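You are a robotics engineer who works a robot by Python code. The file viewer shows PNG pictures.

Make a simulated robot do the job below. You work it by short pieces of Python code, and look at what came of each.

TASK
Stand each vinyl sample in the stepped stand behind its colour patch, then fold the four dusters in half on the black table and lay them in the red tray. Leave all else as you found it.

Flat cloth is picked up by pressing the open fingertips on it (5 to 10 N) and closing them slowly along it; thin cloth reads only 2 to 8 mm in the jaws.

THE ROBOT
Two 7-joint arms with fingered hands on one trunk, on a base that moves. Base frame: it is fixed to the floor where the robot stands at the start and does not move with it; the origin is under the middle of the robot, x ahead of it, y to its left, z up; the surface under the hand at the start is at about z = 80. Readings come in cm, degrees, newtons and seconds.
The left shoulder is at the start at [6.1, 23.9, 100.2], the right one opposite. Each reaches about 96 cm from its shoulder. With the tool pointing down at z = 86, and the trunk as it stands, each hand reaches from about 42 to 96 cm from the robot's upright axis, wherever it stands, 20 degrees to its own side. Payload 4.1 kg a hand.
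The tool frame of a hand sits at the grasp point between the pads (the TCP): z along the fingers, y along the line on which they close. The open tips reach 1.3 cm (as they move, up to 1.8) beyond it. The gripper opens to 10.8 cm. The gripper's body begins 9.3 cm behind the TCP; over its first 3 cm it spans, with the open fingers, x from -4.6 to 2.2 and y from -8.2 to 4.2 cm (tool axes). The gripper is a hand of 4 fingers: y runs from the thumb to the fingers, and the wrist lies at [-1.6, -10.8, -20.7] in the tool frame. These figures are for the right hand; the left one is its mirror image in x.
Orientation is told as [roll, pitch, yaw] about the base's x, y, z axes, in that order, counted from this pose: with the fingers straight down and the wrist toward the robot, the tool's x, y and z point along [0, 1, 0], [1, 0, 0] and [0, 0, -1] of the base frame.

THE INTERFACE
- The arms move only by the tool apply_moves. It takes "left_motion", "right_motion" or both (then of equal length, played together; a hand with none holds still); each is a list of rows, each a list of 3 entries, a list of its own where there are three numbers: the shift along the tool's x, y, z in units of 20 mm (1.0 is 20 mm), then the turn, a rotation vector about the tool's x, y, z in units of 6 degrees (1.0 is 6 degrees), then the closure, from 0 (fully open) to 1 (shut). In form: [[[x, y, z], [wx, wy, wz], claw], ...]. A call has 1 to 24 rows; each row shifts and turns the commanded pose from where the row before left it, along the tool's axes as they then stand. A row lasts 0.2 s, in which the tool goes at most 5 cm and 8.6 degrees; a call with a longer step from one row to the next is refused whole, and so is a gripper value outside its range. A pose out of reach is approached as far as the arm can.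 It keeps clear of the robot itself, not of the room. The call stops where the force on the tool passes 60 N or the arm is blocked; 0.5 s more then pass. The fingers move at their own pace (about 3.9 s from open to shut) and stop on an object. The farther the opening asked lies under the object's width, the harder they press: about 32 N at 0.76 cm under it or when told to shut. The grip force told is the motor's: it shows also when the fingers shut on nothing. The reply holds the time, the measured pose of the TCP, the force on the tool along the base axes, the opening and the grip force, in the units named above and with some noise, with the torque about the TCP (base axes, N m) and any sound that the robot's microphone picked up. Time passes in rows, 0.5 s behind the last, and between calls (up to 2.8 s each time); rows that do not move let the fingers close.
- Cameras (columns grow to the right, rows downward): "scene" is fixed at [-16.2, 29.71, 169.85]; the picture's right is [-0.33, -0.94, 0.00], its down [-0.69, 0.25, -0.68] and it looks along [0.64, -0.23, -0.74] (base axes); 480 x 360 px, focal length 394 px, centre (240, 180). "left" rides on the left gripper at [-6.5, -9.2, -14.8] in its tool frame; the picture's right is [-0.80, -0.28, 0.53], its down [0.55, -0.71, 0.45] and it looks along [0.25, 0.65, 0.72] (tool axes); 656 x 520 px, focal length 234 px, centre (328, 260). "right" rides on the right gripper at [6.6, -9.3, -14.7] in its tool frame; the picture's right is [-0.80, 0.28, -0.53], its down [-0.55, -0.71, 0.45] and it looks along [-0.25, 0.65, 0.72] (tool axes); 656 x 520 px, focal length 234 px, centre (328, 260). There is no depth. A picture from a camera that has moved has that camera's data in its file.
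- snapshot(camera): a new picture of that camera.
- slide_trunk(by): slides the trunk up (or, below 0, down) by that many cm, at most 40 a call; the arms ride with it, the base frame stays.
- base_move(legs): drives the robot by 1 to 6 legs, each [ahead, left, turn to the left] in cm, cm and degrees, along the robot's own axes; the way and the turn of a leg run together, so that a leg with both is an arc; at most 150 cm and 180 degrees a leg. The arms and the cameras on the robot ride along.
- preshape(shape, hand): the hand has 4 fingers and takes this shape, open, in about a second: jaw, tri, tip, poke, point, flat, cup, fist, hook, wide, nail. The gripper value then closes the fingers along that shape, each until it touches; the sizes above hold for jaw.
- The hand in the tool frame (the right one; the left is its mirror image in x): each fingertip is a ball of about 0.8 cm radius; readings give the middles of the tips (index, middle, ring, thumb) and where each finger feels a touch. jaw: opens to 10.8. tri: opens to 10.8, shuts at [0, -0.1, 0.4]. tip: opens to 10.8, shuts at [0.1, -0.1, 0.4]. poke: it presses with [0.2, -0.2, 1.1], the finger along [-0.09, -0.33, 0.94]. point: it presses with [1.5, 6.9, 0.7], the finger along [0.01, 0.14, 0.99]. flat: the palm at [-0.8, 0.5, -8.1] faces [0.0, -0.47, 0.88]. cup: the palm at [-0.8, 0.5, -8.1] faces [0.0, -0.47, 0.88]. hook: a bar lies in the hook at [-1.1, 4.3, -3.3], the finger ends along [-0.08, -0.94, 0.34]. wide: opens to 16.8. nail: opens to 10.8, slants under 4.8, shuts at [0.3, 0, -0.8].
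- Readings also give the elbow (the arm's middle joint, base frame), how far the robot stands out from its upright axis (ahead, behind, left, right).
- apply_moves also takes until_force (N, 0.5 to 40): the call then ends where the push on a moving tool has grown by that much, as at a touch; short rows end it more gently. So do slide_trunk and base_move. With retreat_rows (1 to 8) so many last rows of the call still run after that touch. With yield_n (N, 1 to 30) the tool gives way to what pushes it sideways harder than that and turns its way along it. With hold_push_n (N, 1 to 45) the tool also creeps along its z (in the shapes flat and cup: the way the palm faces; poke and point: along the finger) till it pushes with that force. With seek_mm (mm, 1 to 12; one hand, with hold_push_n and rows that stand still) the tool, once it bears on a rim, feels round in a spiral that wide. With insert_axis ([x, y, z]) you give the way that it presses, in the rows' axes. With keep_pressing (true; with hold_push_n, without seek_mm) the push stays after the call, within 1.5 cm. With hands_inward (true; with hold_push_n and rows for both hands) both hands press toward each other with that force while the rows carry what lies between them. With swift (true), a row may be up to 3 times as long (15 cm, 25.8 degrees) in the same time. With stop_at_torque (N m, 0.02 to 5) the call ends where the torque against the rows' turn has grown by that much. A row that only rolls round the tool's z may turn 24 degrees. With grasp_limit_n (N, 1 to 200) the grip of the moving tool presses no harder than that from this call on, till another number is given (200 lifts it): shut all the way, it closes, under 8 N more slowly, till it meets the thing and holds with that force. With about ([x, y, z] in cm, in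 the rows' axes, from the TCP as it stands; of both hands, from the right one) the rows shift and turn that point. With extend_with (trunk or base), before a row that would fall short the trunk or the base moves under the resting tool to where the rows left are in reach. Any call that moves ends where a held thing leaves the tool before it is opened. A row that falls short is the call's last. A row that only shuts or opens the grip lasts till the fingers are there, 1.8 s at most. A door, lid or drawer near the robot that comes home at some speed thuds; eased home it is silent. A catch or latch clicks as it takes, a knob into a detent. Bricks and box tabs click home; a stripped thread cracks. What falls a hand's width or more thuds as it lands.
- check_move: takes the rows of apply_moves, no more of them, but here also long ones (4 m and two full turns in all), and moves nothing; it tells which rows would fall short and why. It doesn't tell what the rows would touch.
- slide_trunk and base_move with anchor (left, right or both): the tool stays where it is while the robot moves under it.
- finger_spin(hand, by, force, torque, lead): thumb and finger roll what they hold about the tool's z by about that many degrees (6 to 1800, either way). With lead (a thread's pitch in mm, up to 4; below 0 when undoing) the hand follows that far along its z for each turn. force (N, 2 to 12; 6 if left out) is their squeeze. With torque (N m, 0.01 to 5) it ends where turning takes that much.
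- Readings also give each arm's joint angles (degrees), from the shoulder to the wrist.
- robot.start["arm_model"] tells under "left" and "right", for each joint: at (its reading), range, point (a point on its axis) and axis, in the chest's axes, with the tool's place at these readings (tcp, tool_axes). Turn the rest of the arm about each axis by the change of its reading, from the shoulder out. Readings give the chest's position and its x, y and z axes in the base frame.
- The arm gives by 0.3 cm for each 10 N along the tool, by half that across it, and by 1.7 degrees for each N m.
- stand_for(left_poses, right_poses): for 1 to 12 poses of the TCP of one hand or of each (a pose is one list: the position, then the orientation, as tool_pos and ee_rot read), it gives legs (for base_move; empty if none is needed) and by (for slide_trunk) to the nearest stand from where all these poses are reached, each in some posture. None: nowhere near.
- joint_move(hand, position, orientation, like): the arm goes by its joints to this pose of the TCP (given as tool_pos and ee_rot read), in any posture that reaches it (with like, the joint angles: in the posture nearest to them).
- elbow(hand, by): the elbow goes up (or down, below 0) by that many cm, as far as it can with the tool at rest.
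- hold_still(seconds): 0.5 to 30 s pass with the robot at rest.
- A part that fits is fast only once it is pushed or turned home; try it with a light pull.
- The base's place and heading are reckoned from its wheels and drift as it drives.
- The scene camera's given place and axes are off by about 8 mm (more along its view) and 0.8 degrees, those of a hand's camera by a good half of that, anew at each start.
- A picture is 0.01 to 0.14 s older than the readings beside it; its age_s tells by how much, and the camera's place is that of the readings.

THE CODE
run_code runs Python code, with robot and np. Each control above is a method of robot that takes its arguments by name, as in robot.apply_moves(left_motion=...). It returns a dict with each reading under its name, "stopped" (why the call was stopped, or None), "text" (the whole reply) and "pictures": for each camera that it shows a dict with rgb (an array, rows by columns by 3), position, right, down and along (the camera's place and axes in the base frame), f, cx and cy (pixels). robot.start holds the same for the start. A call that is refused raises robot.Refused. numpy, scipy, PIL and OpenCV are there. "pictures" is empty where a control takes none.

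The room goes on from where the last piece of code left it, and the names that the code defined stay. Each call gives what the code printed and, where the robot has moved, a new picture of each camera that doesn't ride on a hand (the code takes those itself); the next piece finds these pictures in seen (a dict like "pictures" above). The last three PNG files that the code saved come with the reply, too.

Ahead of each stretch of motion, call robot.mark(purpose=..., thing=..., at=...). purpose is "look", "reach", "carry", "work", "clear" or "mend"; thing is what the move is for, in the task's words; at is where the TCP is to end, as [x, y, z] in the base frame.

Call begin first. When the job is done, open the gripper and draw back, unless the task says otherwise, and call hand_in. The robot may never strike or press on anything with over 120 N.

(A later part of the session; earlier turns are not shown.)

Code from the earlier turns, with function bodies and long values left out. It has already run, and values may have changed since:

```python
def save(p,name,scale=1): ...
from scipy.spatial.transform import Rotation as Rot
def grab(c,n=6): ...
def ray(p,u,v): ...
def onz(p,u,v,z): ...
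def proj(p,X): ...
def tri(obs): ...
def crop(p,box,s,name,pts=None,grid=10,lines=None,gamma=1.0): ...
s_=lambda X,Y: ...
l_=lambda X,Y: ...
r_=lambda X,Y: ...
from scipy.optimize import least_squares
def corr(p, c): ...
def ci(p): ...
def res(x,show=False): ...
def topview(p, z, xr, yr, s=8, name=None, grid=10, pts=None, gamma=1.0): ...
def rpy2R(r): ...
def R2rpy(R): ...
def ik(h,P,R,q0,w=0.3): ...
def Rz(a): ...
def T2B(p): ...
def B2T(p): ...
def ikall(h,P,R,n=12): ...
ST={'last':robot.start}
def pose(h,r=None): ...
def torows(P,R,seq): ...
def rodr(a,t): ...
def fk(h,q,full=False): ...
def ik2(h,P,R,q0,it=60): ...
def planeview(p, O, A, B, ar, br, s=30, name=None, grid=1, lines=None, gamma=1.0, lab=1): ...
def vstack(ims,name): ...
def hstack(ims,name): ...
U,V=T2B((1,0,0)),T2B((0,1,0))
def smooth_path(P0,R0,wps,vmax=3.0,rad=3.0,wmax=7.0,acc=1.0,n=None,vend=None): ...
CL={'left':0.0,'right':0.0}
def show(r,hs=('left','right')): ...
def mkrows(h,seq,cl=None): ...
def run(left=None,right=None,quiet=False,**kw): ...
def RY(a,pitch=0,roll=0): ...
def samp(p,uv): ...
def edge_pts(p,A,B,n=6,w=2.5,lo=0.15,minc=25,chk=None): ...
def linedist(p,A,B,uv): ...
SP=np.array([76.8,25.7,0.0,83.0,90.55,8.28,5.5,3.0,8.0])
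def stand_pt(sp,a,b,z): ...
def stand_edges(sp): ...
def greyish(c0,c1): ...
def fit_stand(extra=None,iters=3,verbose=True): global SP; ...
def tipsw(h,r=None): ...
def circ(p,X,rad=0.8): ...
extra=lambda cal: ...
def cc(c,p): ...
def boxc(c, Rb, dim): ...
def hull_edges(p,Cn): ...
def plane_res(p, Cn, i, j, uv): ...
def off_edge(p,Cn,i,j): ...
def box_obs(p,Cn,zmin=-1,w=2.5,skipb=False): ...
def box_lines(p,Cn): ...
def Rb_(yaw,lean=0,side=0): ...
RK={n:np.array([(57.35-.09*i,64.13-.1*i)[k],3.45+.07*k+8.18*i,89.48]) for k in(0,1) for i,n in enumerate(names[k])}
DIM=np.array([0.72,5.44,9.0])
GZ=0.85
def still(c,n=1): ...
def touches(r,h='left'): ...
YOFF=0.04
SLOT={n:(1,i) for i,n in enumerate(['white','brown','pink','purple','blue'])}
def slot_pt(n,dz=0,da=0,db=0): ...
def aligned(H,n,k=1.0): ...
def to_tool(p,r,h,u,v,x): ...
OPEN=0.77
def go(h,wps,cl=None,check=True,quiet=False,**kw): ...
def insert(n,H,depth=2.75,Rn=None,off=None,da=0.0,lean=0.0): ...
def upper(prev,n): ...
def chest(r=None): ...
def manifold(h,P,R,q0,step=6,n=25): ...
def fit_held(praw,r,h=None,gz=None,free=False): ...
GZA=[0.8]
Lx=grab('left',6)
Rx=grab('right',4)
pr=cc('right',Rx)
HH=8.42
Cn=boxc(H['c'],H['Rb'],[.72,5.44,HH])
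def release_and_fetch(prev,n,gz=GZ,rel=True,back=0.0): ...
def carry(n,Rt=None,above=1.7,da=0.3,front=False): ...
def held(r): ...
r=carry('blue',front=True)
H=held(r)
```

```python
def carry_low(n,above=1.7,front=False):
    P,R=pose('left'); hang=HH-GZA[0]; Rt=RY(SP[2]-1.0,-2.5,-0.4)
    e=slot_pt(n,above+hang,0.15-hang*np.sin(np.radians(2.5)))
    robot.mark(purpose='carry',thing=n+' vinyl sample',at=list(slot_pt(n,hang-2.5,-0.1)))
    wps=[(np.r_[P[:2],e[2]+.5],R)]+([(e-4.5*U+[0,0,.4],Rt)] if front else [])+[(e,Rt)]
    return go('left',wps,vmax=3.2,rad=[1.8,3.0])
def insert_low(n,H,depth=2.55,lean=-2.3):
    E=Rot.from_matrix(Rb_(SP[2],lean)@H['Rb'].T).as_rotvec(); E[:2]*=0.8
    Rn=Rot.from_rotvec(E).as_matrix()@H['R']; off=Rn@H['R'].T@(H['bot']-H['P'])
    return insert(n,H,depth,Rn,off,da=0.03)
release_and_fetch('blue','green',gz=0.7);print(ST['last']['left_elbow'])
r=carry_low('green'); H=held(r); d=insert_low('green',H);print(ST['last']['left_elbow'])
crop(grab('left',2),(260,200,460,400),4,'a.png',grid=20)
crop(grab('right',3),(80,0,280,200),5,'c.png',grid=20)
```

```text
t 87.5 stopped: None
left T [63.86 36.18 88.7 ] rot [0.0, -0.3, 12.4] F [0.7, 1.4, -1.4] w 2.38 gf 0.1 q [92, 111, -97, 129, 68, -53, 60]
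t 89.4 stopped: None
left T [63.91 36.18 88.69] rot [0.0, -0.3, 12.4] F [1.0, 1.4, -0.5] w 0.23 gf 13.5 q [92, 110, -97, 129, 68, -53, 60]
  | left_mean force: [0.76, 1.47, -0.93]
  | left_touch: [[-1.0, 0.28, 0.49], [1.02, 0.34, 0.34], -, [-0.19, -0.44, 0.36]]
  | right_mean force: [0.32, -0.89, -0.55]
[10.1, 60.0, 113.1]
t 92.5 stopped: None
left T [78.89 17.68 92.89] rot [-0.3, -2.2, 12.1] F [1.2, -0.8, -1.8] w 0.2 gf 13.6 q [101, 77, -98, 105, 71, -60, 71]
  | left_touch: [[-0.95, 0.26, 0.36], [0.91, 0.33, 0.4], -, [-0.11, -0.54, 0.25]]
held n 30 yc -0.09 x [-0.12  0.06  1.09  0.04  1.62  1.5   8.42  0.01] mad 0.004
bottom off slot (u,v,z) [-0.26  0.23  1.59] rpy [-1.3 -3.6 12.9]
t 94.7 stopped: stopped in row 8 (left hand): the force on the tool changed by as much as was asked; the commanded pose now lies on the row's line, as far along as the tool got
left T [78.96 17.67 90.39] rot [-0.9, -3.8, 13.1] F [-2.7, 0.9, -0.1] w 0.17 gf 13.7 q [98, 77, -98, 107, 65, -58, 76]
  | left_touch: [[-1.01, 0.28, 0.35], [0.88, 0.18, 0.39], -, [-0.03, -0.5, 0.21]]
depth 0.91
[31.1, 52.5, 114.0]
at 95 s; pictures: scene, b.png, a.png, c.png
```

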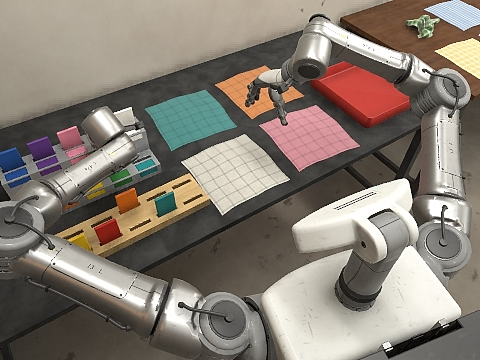

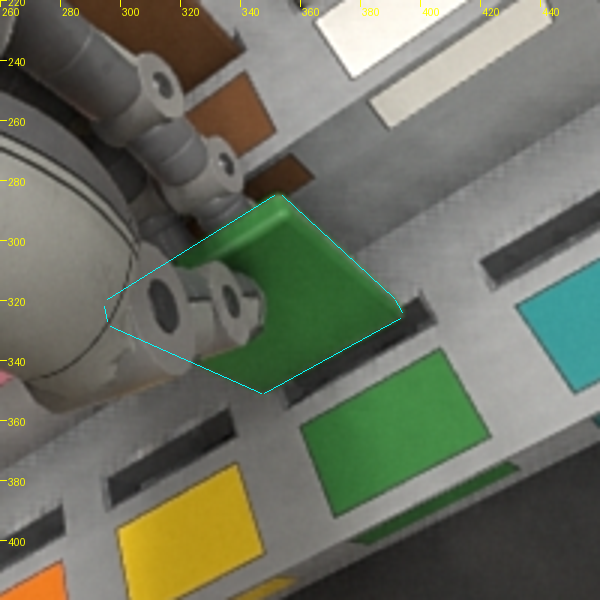

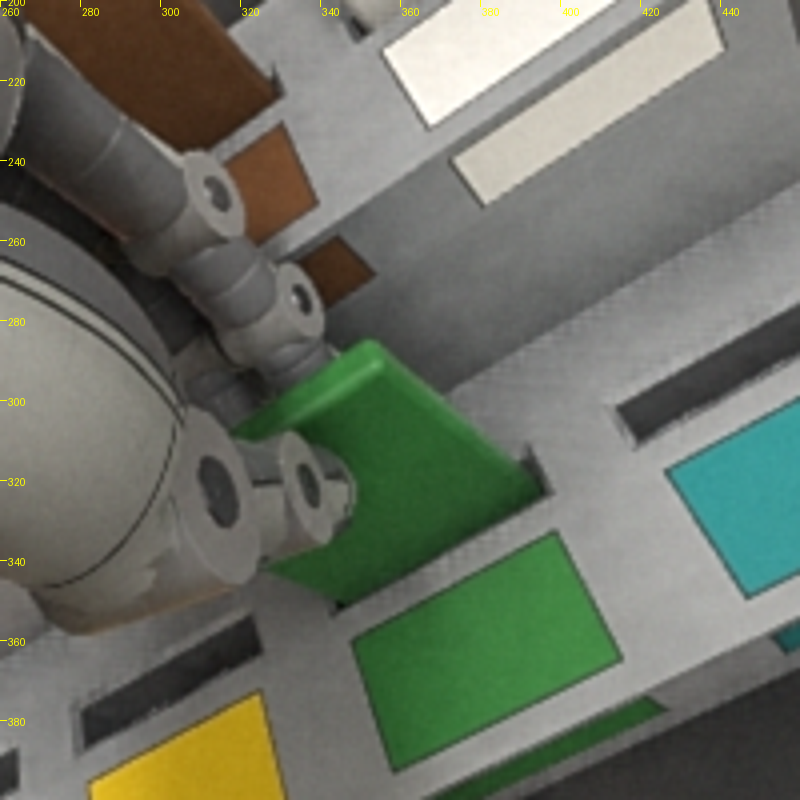

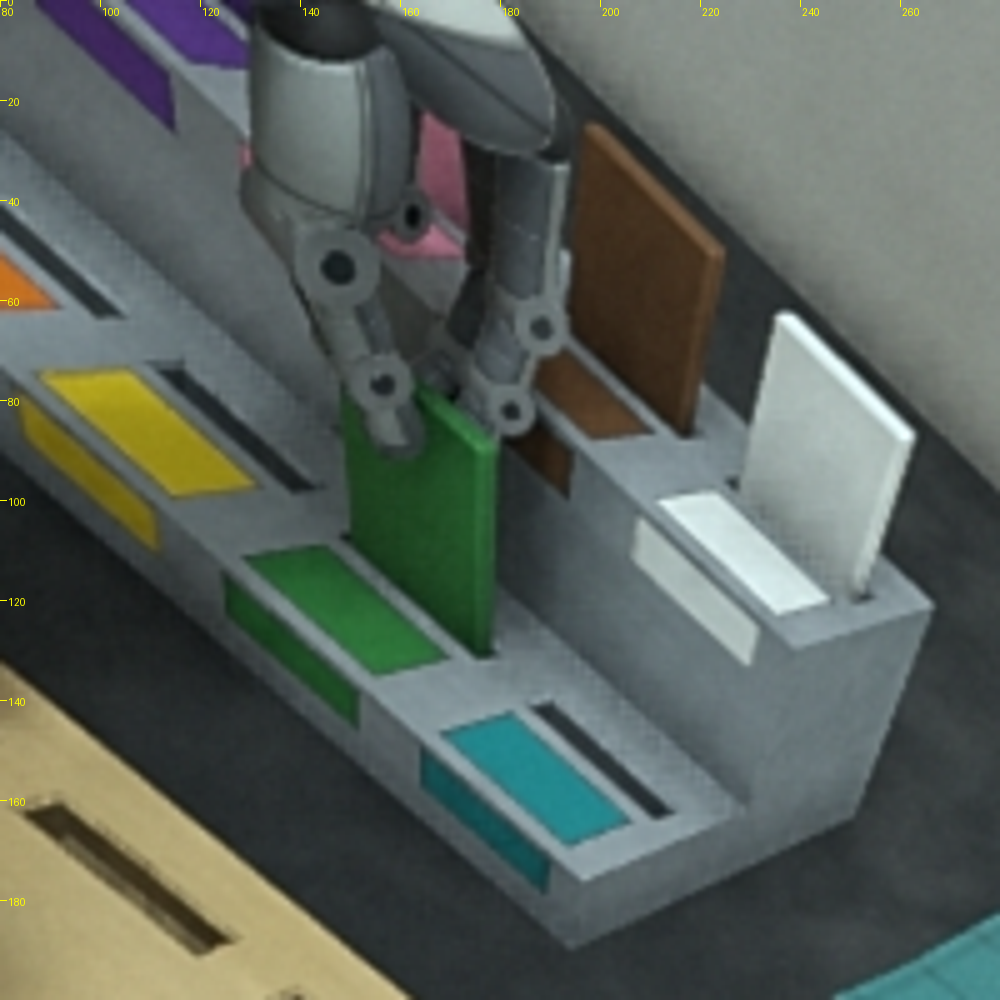

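```python
def stand_check(c,p):
    pc=cc(c,p); obs=[]
    for ei,(A,B) in enumerate(stand_edges(SP)):
        e=edge_pts(pc,A,B,n=4,w=2.5,chk=greyish)
        if len(e)>=3: obs.append((ei,np.array(e)))
    def f(y):
        sp=SP.copy(); sp[:3]+=y[:3]; sp[3:5]+=y[3]; E=stand_edges(sp)
        return np.concatenate([linedist(pc,*E[ei],e)/.25 for ei,e in obs])
    so=least_squares(f,np.zeros(4),loss='cauchy'); print(c,'stand shift',np.round(so.x,2),len(obs))
Lx=grab('left',4);Rx=grab('right',4);stand_check('left',Lx);stand_check('right',Rx)
r=ST['last'];print(r['text'])
pl,pr=cc('left',Lx),cc('right',Rx)
Cn=boxc(H['c'],H['Rb'],[.72,5.44,HH]); P,R=pose('left'); Cn=(Cn-H['P'])@H['R']@R.T+P
print(np.round([Rz(-SP[2])@(B2T(c)-[SP[0],SP[1],0]) for c in Cn],2))
sl=[proj(pl,np.array([slot_pt('green',0,a,b) for a,b in[(-.68,-3.1),(.68,-3.1),(.68,3.1),(-.68,3.1),(-.68,-3.1)]]))]
crop(pl,(300,265,420,375),8,'a.png',lines=box_lines(pl,Cn)+sl)
crop(pr,(130,60,210,150),10,'b.png',lines=box_lines(pr,Cn))
```

```text
left stand shift [-0.01 -0.   -0.03 -0.02] 27
right stand shift [ 0.02  0.04 -0.05  0.  ] 25
time_s: 94.7
left_tool_pos: [72.78, 35.36, 90.39]
left_ee_rot: [-0.9, -3.8, 13.1]
left_wrist_force: [-2.7, 0.9, -0.1]
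left_wrist_torque: [0.0, 0.09, 0.02]
left_grip_width: 0.17
left_grip_force: 13.7
left_shape: tri
left_fingertips: [[-1.01, 0.86, 0.4], [0.87, 0.66, 0.36], [2.67, -0.44, -7.07], [-0.15, -1.06, 0.32]]
left_touch: [[-1.01, 0.28, 0.35], [0.88, 0.18, 0.39], -, [-0.03, -0.5, 0.21]]
left_joint angles: [97.8, 76.8, -97.8, 107.1, 64.6, -57.8, 75.8]
left_elbow: [31.1, 52.5, 114.0]
right_tool_pos: [61.15, -7.25, 103.03]
right_ee_rot: [0.0, 0.1, 23.2]
right_wrist_force: [1.0, -0.5, -0.3]
right_wrist_torque: [0.0, 0.11, -0.04]
right_grip_width: 10.79
right_grip_force: 0.0
right_shape: jaw
right_fingertips: [[0.93, 6.11, 0.47], [-1.01, 6.25, 0.42], [-2.79, 6.14, -0.02], [-0.72, -6.1, 0.24]]
right_joint angles: [98.1, 56.8, -60.0, 93.9, -93.9, 80.0, -141.9]
right_elbow: [39.9, -42.7, 114.5]
left joints allow a turn about the tool's z of: [130.0, -140.0]
trunk travel left (down, up): [-50.6, 43.4]
robot x, y, heading: [0.17, -0.29, -0.0]
stands out: [78.0, 29.0, 61.0, 50.0]
chest position: [0.37, 0.08, 99.86]
chest axes: [[1.0, 0.0001, -0.0037], [-0.0001, 1.0, -0.0008], [0.0037, 0.0008, 1.0]]
stopped in row 8 (left hand): the force on the tool changed by as much as was asked; the commanded pose now lies on the row's line, as far along as the tool got
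[[  2.39 -10.72  90.94]
 [  2.37  -5.58  90.99]
 [  2.81 -10.71  90.95]
 [  2.79  -5.57  91.01]
 [  2.7  -10.63  82.82]
 [  2.68  -5.49  82.88]
 [  3.11 -10.63  82.84]
 [  3.1   -5.49  82.89]]
at 95 s; pictures: a.png, b.png
```

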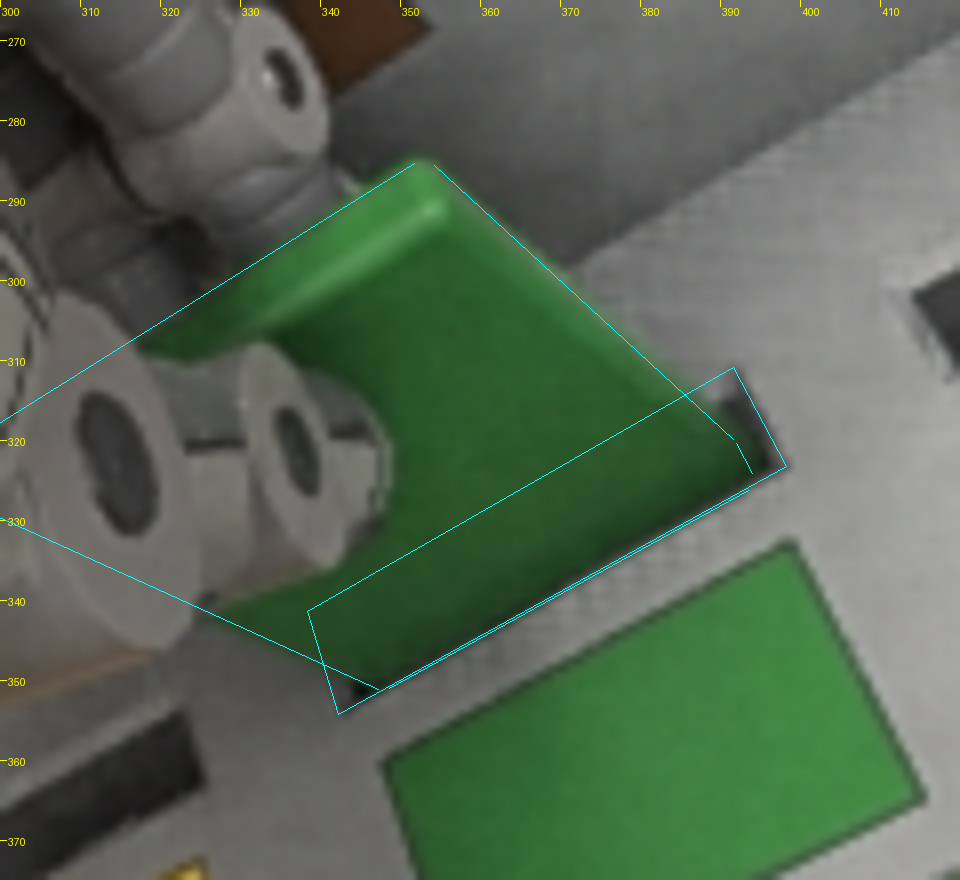

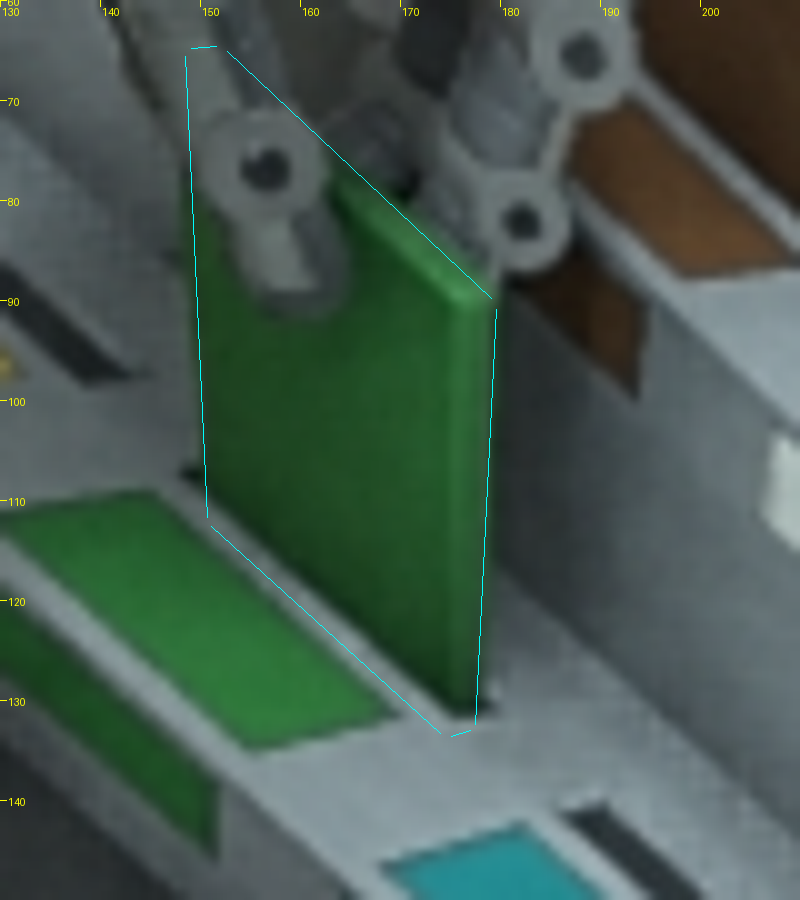

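```python
P,R=pose('left')
seq=[(P+[0,0,-z]+U*0.02*z,R) for z in(.3,.65,1.0,1.25,1.45,1.6,1.7)]
r=run(left=mkrows('left',seq),until_force=8)
Lx=grab('left',3);Rx=grab('right',3);stand_check('left',Lx)
crop(Lx,(260,200,460,400),4,'a.png',grid=20);crop(Rx,(120,40,240,160),7,'b.png')
```

```text
t 95.9 stopped: stopped in row 4 (left hand): the force on the tool changed by as much as was asked; the commanded pose now lies on the row's line, as far along as the tool got
left T [78.89 17.45 90.14] rot [-0.9, -4.2, 13.0] F [-4.7, -2.7, -0.7] w 0.17 gf 14.0 q [97, 77, -98, 108, 64, -58, 76]
  | left_touch: [[-1.0, 0.32, 0.43], [0.94, 0.17, 0.36], -, [0.04, -0.64, 0.28]]
left stand shift [-0.01 -0.01 -0.05 -0.03] 26
at 96 s; pictures: scene, a.png, b.png
```

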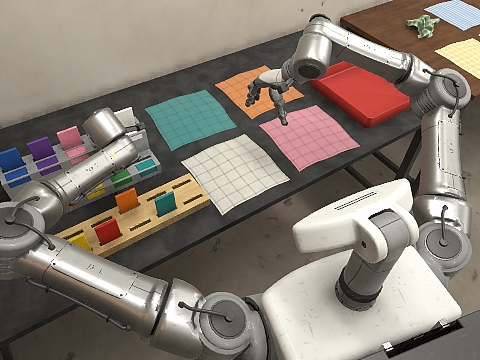

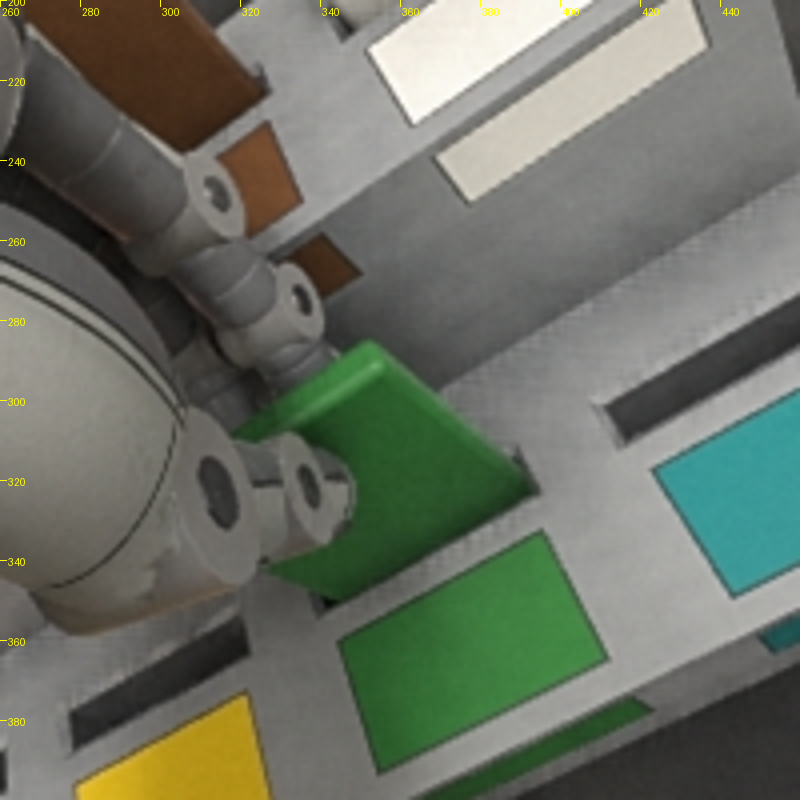

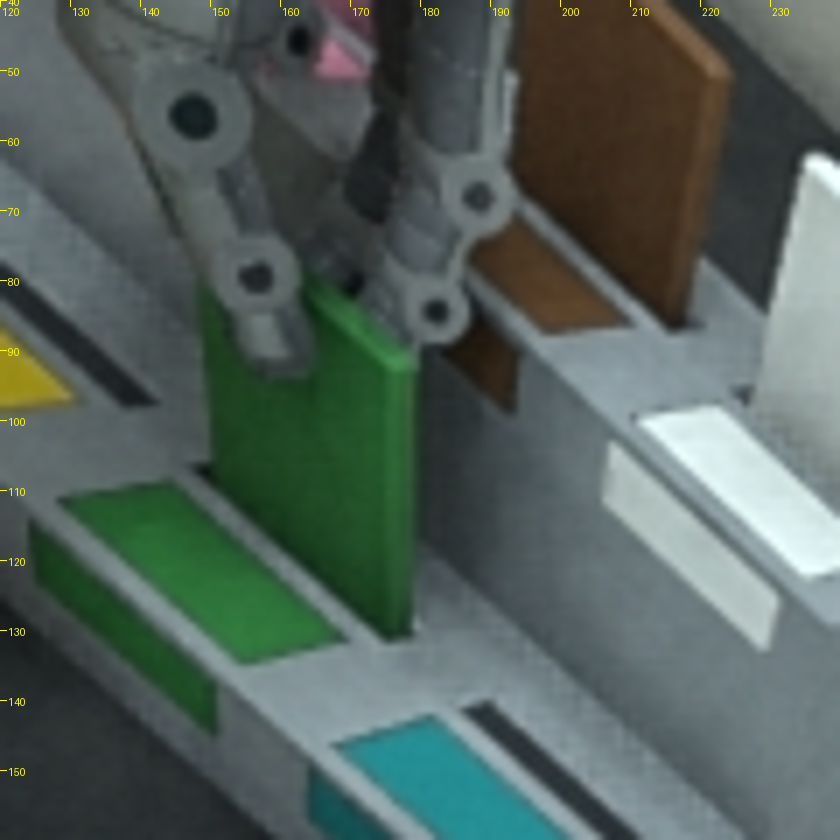

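```python
print(r['text'])
pl,pr=cc('left',Lx),cc('right',Rx);P,R=pose('left')
Cn=boxc(H['c'],H['Rb'],[.72,5.44,HH]); Cn=(Cn-H['P'])@H['R']@R.T+P
edge=[stand_pt(SP,5.86,b,SP[4]) for b in(-20,20)]
crop(pl,(250,200,420,375),6,'a.png',lines=box_lines(pl,Cn)+[proj(pl,np.array([stand_pt(SP,5.86,b,SP[4]) for b in(-14,4)]))],gamma=.7)
crop(pr,(120,0,240,160),7,'b.png',gamma=.6)
crop(grab('scene',4),(0,90,200,300),5,'c.png')
c,A=chest(); print(np.round([B2T(A@x+c) for x in fk('left',r['left_joint angles'],True)[2]],1))
```

```text
time_s: 95.9
left_tool_pos: [72.76, 35.13, 90.14]
left_ee_rot: [-0.9, -4.2, 13.0]
left_wrist_force: [-4.7, -2.7, -0.7]
left_wrist_torque: [-0.08, 0.11, 0.02]
left_grip_width: 0.17
left_grip_force: 14.0
left_shape: tri
left_fingertips: [[-1.01, 0.86, 0.4], [0.98, 0.61, 0.36], [2.67, -0.44, -7.07], [-0.15, -1.06, 0.32]]
left_touch: [[-1.0, 0.32, 0.43], [0.94, 0.17, 0.36], -, [0.04, -0.64, 0.28]]
left_joint angles: [97.2, 76.8, -97.5, 107.5, 63.6, -57.7, 76.5]
left_elbow: [31.1, 52.5, 113.8]
right_tool_pos: [61.15, -7.33, 103.03]
right_ee_rot: [0.0, 0.0, 23.2]
right_wrist_force: [-0.3, -0.6, -0.6]
right_wrist_torque: [0.07, -0.12, -0.04]
right_grip_width: 10.79
right_grip_force: 0.0
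right_shape: jaw
right_fingertips: [[0.93, 6.11, 0.47], [-1.01, 6.25, 0.42], [-2.79, 6.14, -0.02], [-0.72, -6.1, 0.24]]
right_joint angles: [98.1, 56.8, -60.0, 93.8, -93.9, 80.0, -141.9]
right_elbow: [39.9, -42.8, 114.5]
left joints allow a turn about the tool's z of: [130.0, -140.0]
trunk travel left (down, up): [-50.6, 43.4]
robot x, y, heading: [0.17, -0.29, -0.0]
stands out: [77.0, 29.0, 61.0, 50.0]
chest position: [0.36, 0.02, 99.85]
chest axes: [[1.0, -0.0003, -0.0035], [0.0003, 1.0, -0.0003], [0.0035, 0.0003, 1.0]]
stopped in row 4 (left hand): the force on the tool changed by as much as was asked; the commanded pose now lies on the row's line, as far along as the tool got
[[ 10.7  14.3  99.9]
 [ 14.3  20.3 102.3]
 [ 22.   27.9 105.9]
 [ 42.4  43.7 113.8]
 [ 50.4  36.4 111.9]
 [ 66.3  19.3 110.3]
 [ 69.9  19.2 106.2]]
at 96 s; pictures: a.png, b.png, c.png
```

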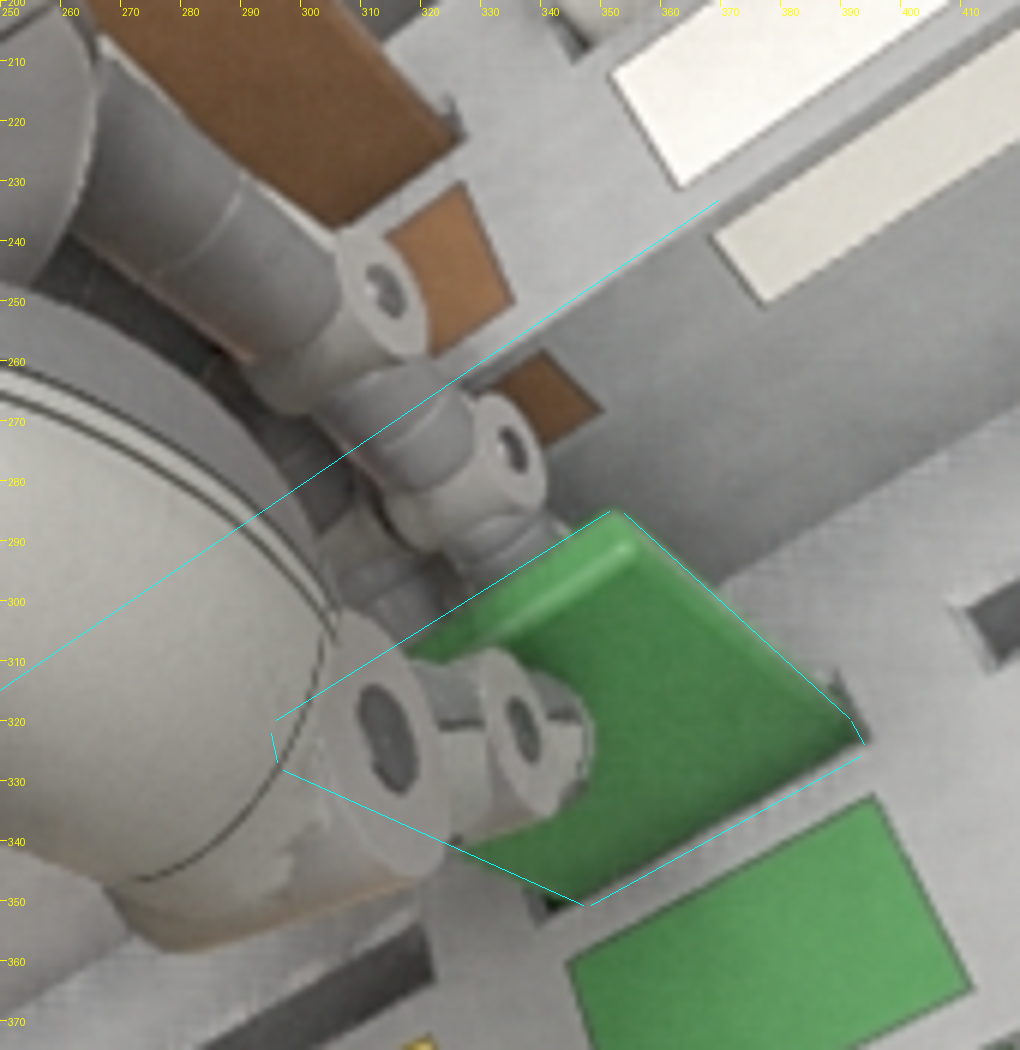

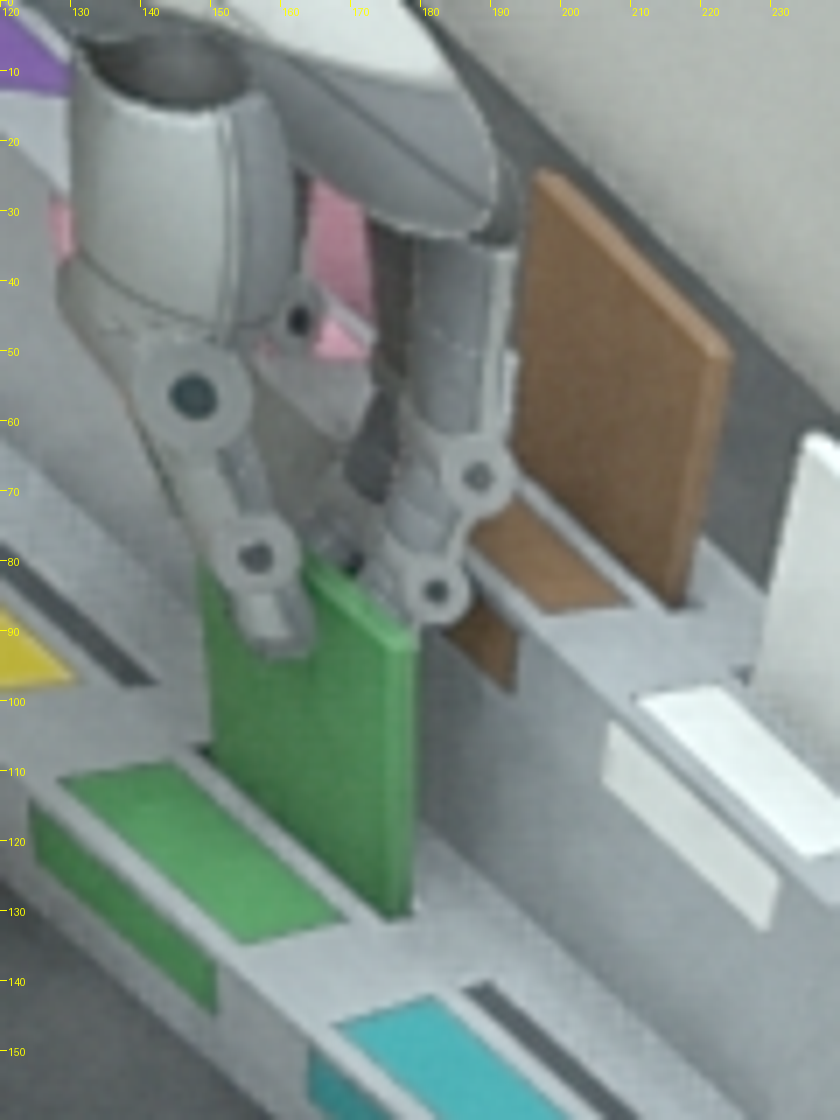

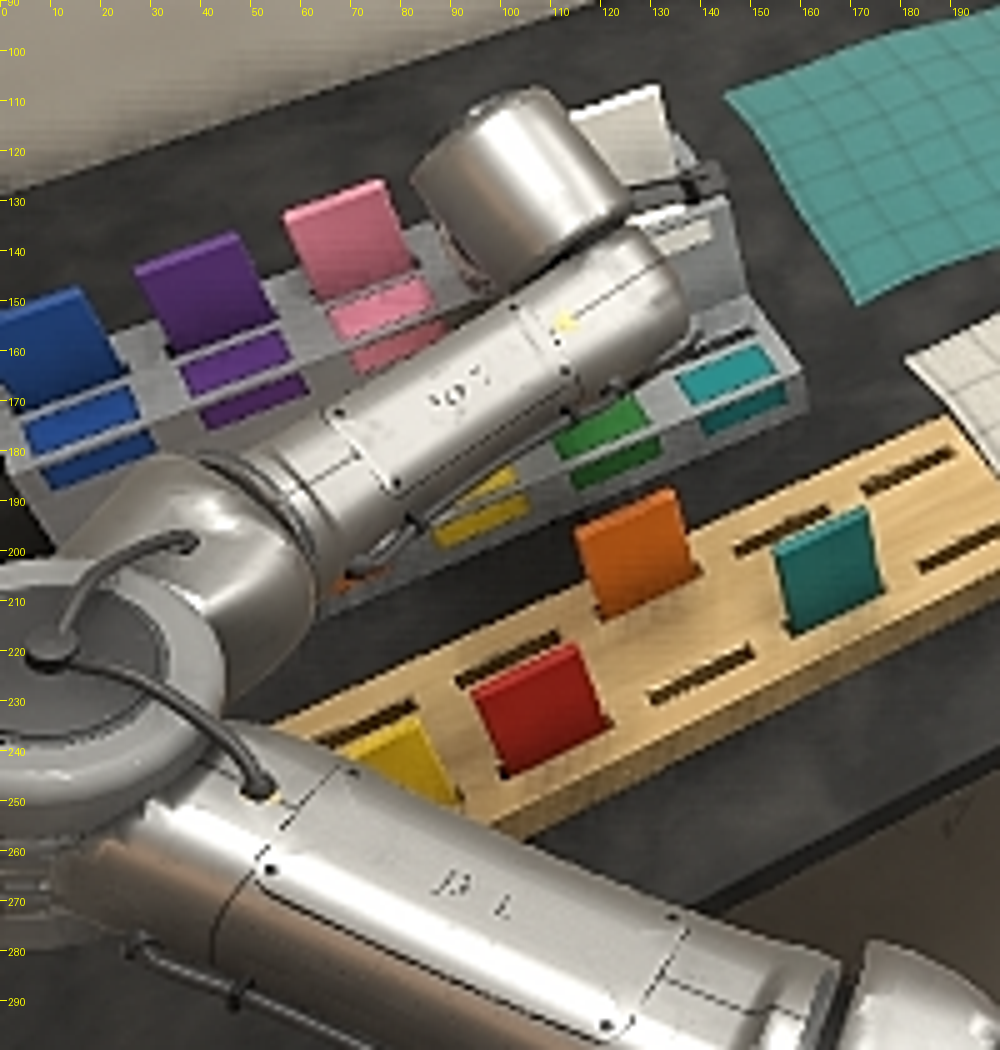

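```python
P,R=pose('left')
Rb=R@H['R'].T@H['Rb']; bot=P+R@H['R'].T@(H['bot']-H['P'])
print('now',B2T(bot-slot_pt('green')))
Hn=dict(P=P,R=R,Rb=Rb,bot=bot)
E=Rot.from_matrix(Rb_(SP[2],-0.7)@Rb.T).as_rotvec()
seq=[]
z0=bot[2]-SP[3]; b1=slot_pt('green',0,-0.12,0)
for f,z in zip([.35,.7,1,1,1,1,1],[z0-.1,z0-.3,z0-.6,-2.0,-2.25,-2.45,-2.55]):
    Ri=Rot.from_rotvec(E*f).as_matrix(); b=bot*(1-f)+b1*f; b[2]=SP[3]+z
    seq.append((b-Ri@(bot-P),Ri@R))
print([np.round(B2T(p),2) for p,_ in seq])
r=run(left=mkrows('left',seq),until_force=9)
print(r['chest axes'],r['left_wrist_torque'])
Lx=grab('left',3);Rx=grab('right',3);stand_check('left',Lx)
crop(Lx,(260,200,460,400),4,'a.png',grid=20);crop(Rx,(120,40,240,160),7,'b.png')
```

```text
now [ 0.00387089 -0.08558969 -1.15936385]
[array([78.94, 17.51, 90.04]), array([78.98, 17.57, 89.84]), array([79.02, 17.62, 89.54]), array([79.02, 17.62, 89.3 ]), array([79.02, 17.62, 89.05]), array([79.02, 17.62, 88.85]), array([79.02, 17.62, 88.75])]
t 97.3 stopped: stopped in row 4 (left hand): the force on the tool changed by as much as was asked; the commanded pose now lies on the row's line, as far along as the tool got
left T [78.93 17.59 90.24] rot [-1.7, -2.7, 12.7] F [-7.4, -2.4, 1.9] w 0.13 gf 14.2 q [97, 77, -97, 106, 67, -57, 74]
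  | left_touch: [[-0.99, 0.19, 0.4], [0.91, 0.1, 0.47], -, [-0.06, -0.56, 0.38]]
[[1.0, 0.0, -0.0031], [0.0, 1.0, -0.0001], [0.0031, 0.0001, 1.0]] [-0.07, -0.36, 0.16]
left stand shift [-0.03 -0.   -0.04 -0.03] 26
at 97 s; pictures: scene, a.png, b.png
```

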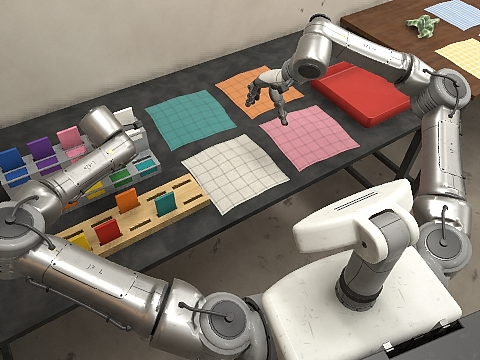

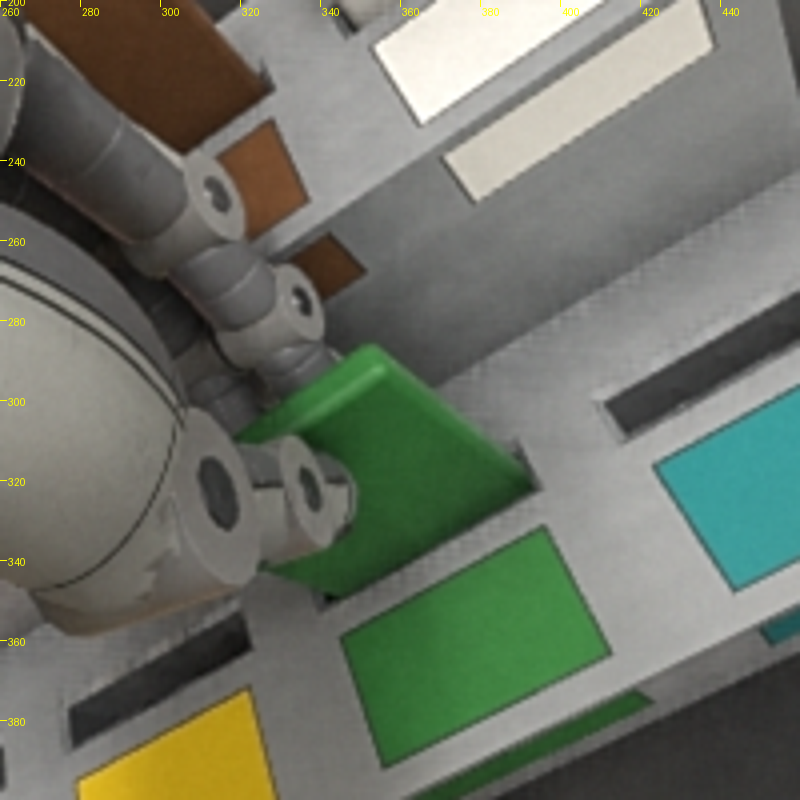

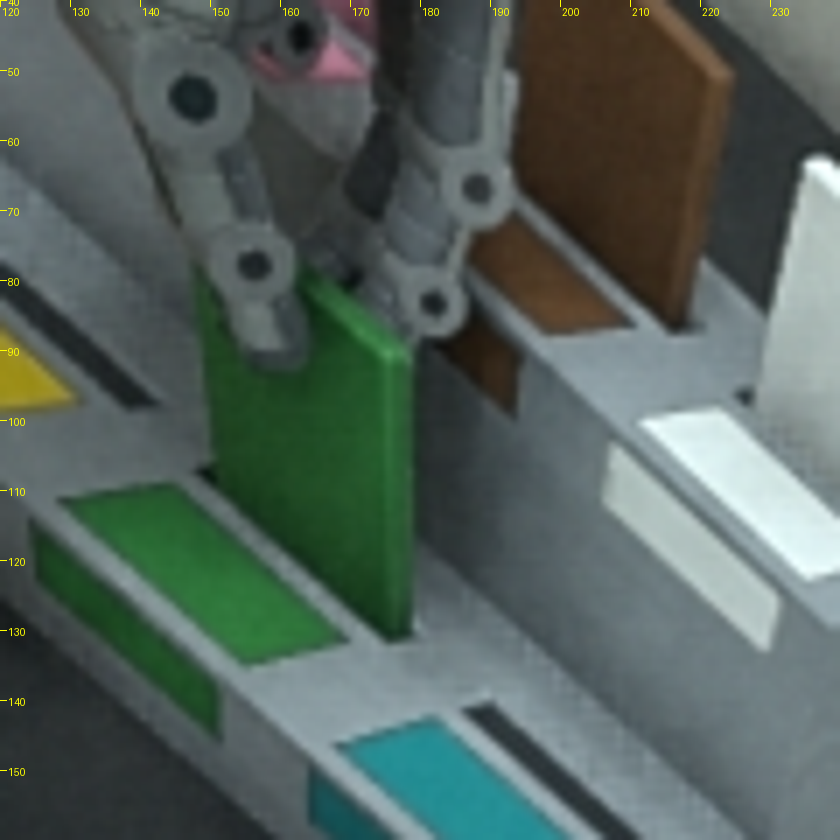

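```python
def release_low(n,back=0.6):
    P,R=pose('left')
    robot.mark(purpose='clear',thing=n+' vinyl sample',at=list(P-U*back+[0,0,.2]))
    seq=[(P-U*back*f+[0,0,.2*f],R) for f in(.35,.7,1.0)]
    return run(left=mkrows('left',seq,0.86))
r=release_low('green',0.65)
Lx=grab('left',3);Rx=grab('right',3);stand_check('left',Lx)
crop(Lx,(260,200,460,400),4,'a.png',grid=20);crop(Rx,(120,40,240,160),7,'b.png')
```

```text
t 98.4 stopped: None
left T [78.43 17.73 90.37] rot [-1.9, -2.0, 12.8] F [-2.3, -1.4, -1.2] w 1.42 gf 0.1 q [98, 77, -97, 107, 68, -58, 74]
  | left_touch: [-, [0.89, 3.72, -0.56], -, -]
left stand shift [-0.04 -0.01 -0.04 -0.01] 25
at 98 s; pictures: scene, a.png, b.png
```

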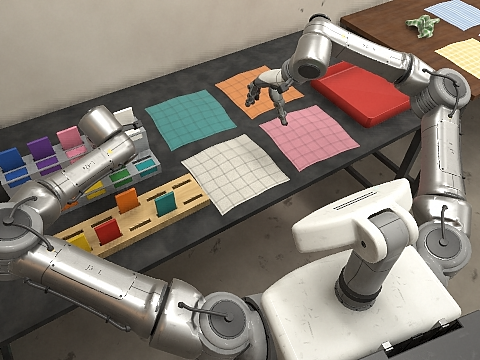

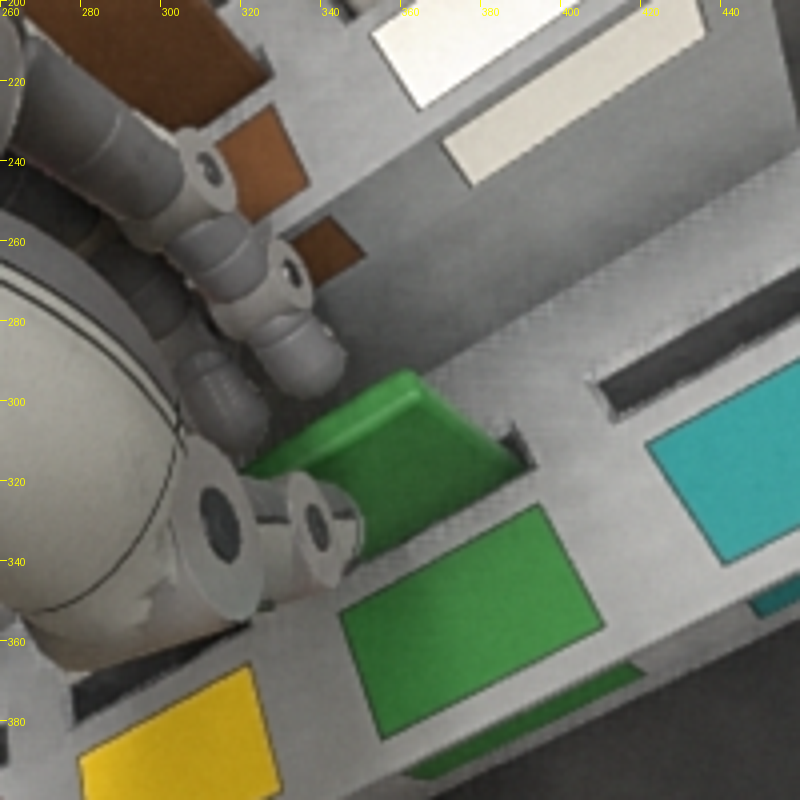

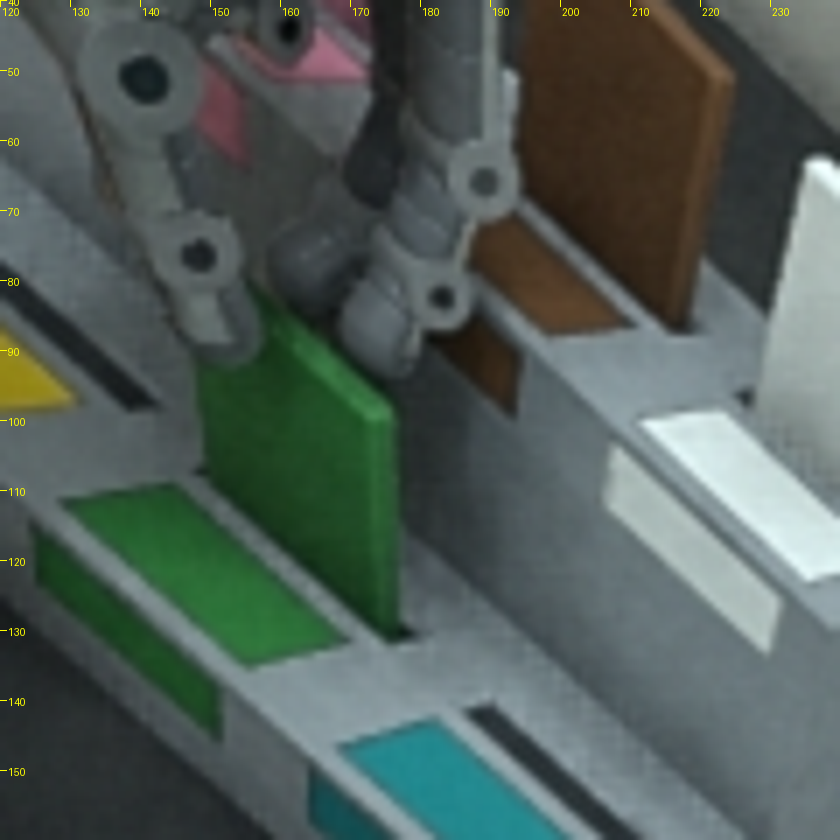

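```python
def fit_standing(n,views,verbose=True):
    k=SLOT[n][0]; b0=slot_pt(n,-2.5)
    def box(x):
        Rb=Rb_(SP[2]+x[3],x[4],x[5]); b=b0+T2B(x[:3]); return boxc(b+Rb[:,2]*HH,Rb,[.75,5.48,HH])
    x=np.zeros(6)
    for w in(6,4,2.5):
        Cn=box(x); ob=[(p,o) for p in views for o in box_obs(p,Cn,SP[3+k]+.6,w=w)]
        f=lambda y:np.r_[[plane_res(p,box(y),*o)/.04 for p,o in ob],y[0]/.15,y[1]/.2,y[2]/2,y[3]/2,y[4]/6,y[5]/3]
        so=least_squares(f,x,loss='cauchy'); x=so.x
    if verbose: print(n,len(ob),'bottom off',np.round(x[:3],2),'yaw,lean,side',np.round(x[3:],1),'mad',round(float(np.median(np.abs(so.fun))*.04),3))
    return x,box(x)
n='orange'; gz=0.8
g=T2B(RK[n]-[-0.1,-0.05,gz]); Rg=RY(0.3)
robot.mark(purpose='reach',thing='orange vinyl sample',at=list(g))
P,R=pose('left')
go('left',[(P+[0,0,5]-U*1.2,R),(np.r_[g[:2],95.5],Rg)],vmax=3.0,rad=3)
Lx=grab('left',3);Rx=grab('right',3)
x,Cn=fit_standing('green',[cc('left',Lx),cc('right',Rx)])
for m in('white','brown'): fit_standing(m,[cc('left',Lx),cc('right',Rx)])
r=robot.preshape(shape='tip',hand='left');ST['last']=r;CL['left']=0;print(r['left_fingertips'])
crop(Lx,(260,60,560,360),3,'a.png',grid=20,lines=box_lines(cc('left',Lx),Cn))
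```

```text
t 100.6 stopped: None
left T [64.19 20.01 95.44] rot [0.2, -0.1, 13.6] F [1.0, 0.0, -2.5] w 1.42 gf 0.1 q [105, 92, -93, 132, 73, -72, 80]
green 42 bottom off [0.1  0.06 0.16] yaw,lean,side [-0.6 -5.5 -0.5] mad 0.007
white 51 bottom off [ 0.03 -0.09  0.21] yaw,lean,side [ 1.  -0.5 -0.3] mad 0.024
brown 51 bottom off [-0.07 -0.16  0.15] yaw,lean,side [-2.1  0.5 -0.3] mad 0.021
[[-0.1, 6.0, 0.39], [0.91, -0.49, -4.62], [2.7, -0.62, -6.01], [0.72, -5.99, 0.13]]
at 101 s; pictures: scene, a.png
```

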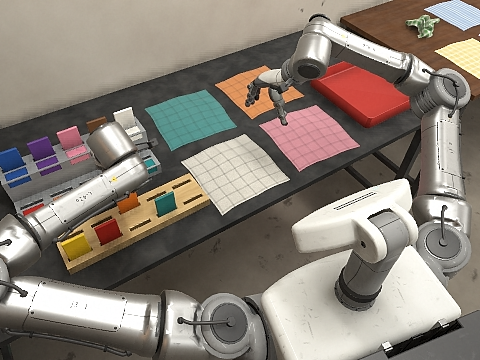

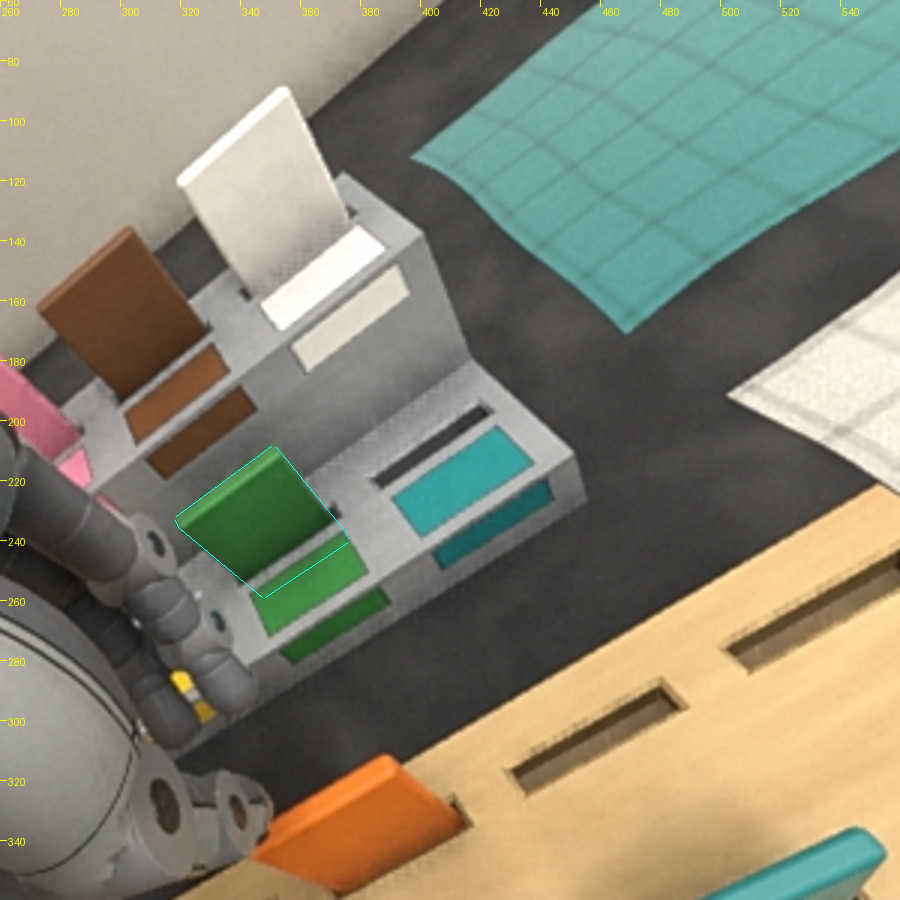

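```python
go('left',[(g,Rg)],cl=OPEN,n=13,vmax=0.7)
r=run(left=still(1.0,2),grasp_limit_n=14); print(r['left_fingertips'])
GZA[0]=RK[n][2]-r['left_tool_pos'][2]
t=touches(r); assert t and t[0] and t[3],t
def carry_low(n,above=1.7,front=False,lean=-1.0):
    P,R=pose('left'); hang=HH-GZA[0]; Rt=RY(SP[2]-.5,lean,0)
    e=slot_pt(n,above+hang,0.15+hang*np.sin(np.radians(lean)))
    robot.mark(purpose='carry',thing=n+' vinyl sample',at=list(slot_pt(n,hang-2.5,0.0)))
    wps=[(np.r_[P[:2],e[2]+.5],R)]+([(e-4.5*U+[0,0,.4],Rt)] if front else [])+[(e,Rt)]
    return go('left',wps,vmax=2.8,rad=[1.8,3.0])
r=carry_low(n); print(r['left_fingertips'])
Lx=grab('left',4);Rx=grab('right',3)
def fit_held(praw,r,h=None,gz=None,free=False):
    p=cc('left',praw); P,R=pose('left',r); ft=np.array(r['left_fingertips']); gz=GZA[0] if gz is None else gz
    yc=(ft[0,1]+ft[3,1])/2+YOFF
    B=R@np.array([[0,1,0],[1,0,0],[0,0,-1.]])
    def box(x):
        Rb=B@Rot.from_euler('zxy',[x[3],x[5],x[4]],degrees=True).as_matrix()
        c=P+B@np.array([x[0],x[1],-0.35])+Rb@np.array([0,0,x[2]])
        return c,Rb,boxc(c,Rb,[DIM[0]+2*x[7],DIM[1]+2*x[7],x[6]])
    x=np.array([yc,0,gz+.35,0,0,0,h,0.03])
    for it,w in enumerate((7,5,3.5,2.5,2.5)):
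        Cn=box(x)[2]
        ob=[o for o in box_obs(p,Cn,w=w) if not(o[2][0]<322 or (o[2][0]<351 and 305<o[2][1]<340.5))]
        def f(y):
            Cn=box(y)[2]; e=np.array([plane_res(p,Cn,*o)/.03 for o in ob]); e=np.sign(e)*np.sqrt(2*(np.sqrt(1+e*e)-1)) if it<3 else np.sign(e)*np.sqrt(np.log1p(e*e))
            return np.r_[e,(y[0]-yc)/.05,y[1]/.15,(y[2]-gz-.35-y[7])/.1,y[3]/6,y[4]/6,y[5]/4,(y[6]-h)/(1 if free else .05),(y[7]-.03)/.06]
        so=least_squares(f,x); x=so.x
    c,Rb,Cn=box(x)
    print('held n',len(ob),'yc',round(yc,2),'x',np.round(x,2),'mad',np.round(np.median(np.abs(so.fun))*.03,3))
    return dict(x=x,c=c,Rb=Rb,bot=c-Rb[:,2]*x[6],lines=box_lines(p,Cn),pts=[o[2] for o in ob],p=p,P=P,R=R)
H=fit_held(Lx,r,HH); crop(H['p'],(260,220,460,420),4,'a.png',grid=20,lines=H['lines'])
pr=cc('right',Rx);crop(pr,(30,0,170,100),7,'b.png',lines=box_lines(pr,boxc(H['c'],H['Rb'],[.72,5.44,HH])))
```

```text
t 104.5 stopped: None
left T [64.01 20.03 88.69] rot [0.3, 0.0, 13.5] F [-0.8, -2.3, -2.7] w 2.38 gf 0.0 q [98, 92, -98, 135, 62, -67, 86]
t 106.4 stopped: None
left T [64.01 20.03 88.7 ] rot [0.2, -0.1, 13.6] F [-0.6, -2.4, -2.8] w 0.36 gf 13.6 q [98, 92, -98, 135, 62, -67, 86]
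  | left_mean force: [-0.63, -2.32, -2.51]
  | left_touch: [[-0.12, 0.26, 0.42], -, -, [-0.11, -0.49, 0.33]]
  | right_mean force: [-0.59, -2.45, -1.57]
[[-0.12, 0.87, 0.39], [0.95, -0.42, -5.84], [2.69, -0.56, -6.79], [-0.11, -0.96, 0.25]]
t 109.3 stopped: None
left T [79.22 34.04 92.86] rot [-0.1, -0.8, 12.3] F [-1.1, -0.2, -2.9] w 0.36 gf 14.0 q [98, 89, -98, 99, 80, -54, 48]
  | left_touch: [[-0.16, 0.3, 0.39], -, -, [-0.06, -0.53, 0.28]]
[[-0.12, 0.87, 0.39], [0.86, -0.29, -6.32], [2.77, -0.45, -7.11], [-0.11, -0.96, 0.25]]
held n 31 yc -0.0 x [-0.06 -0.16  1.03 -0.42  1.58  0.05  8.42  0.03] mad 0.004
at 109 s; pictures: scene, a.png, b.png
```

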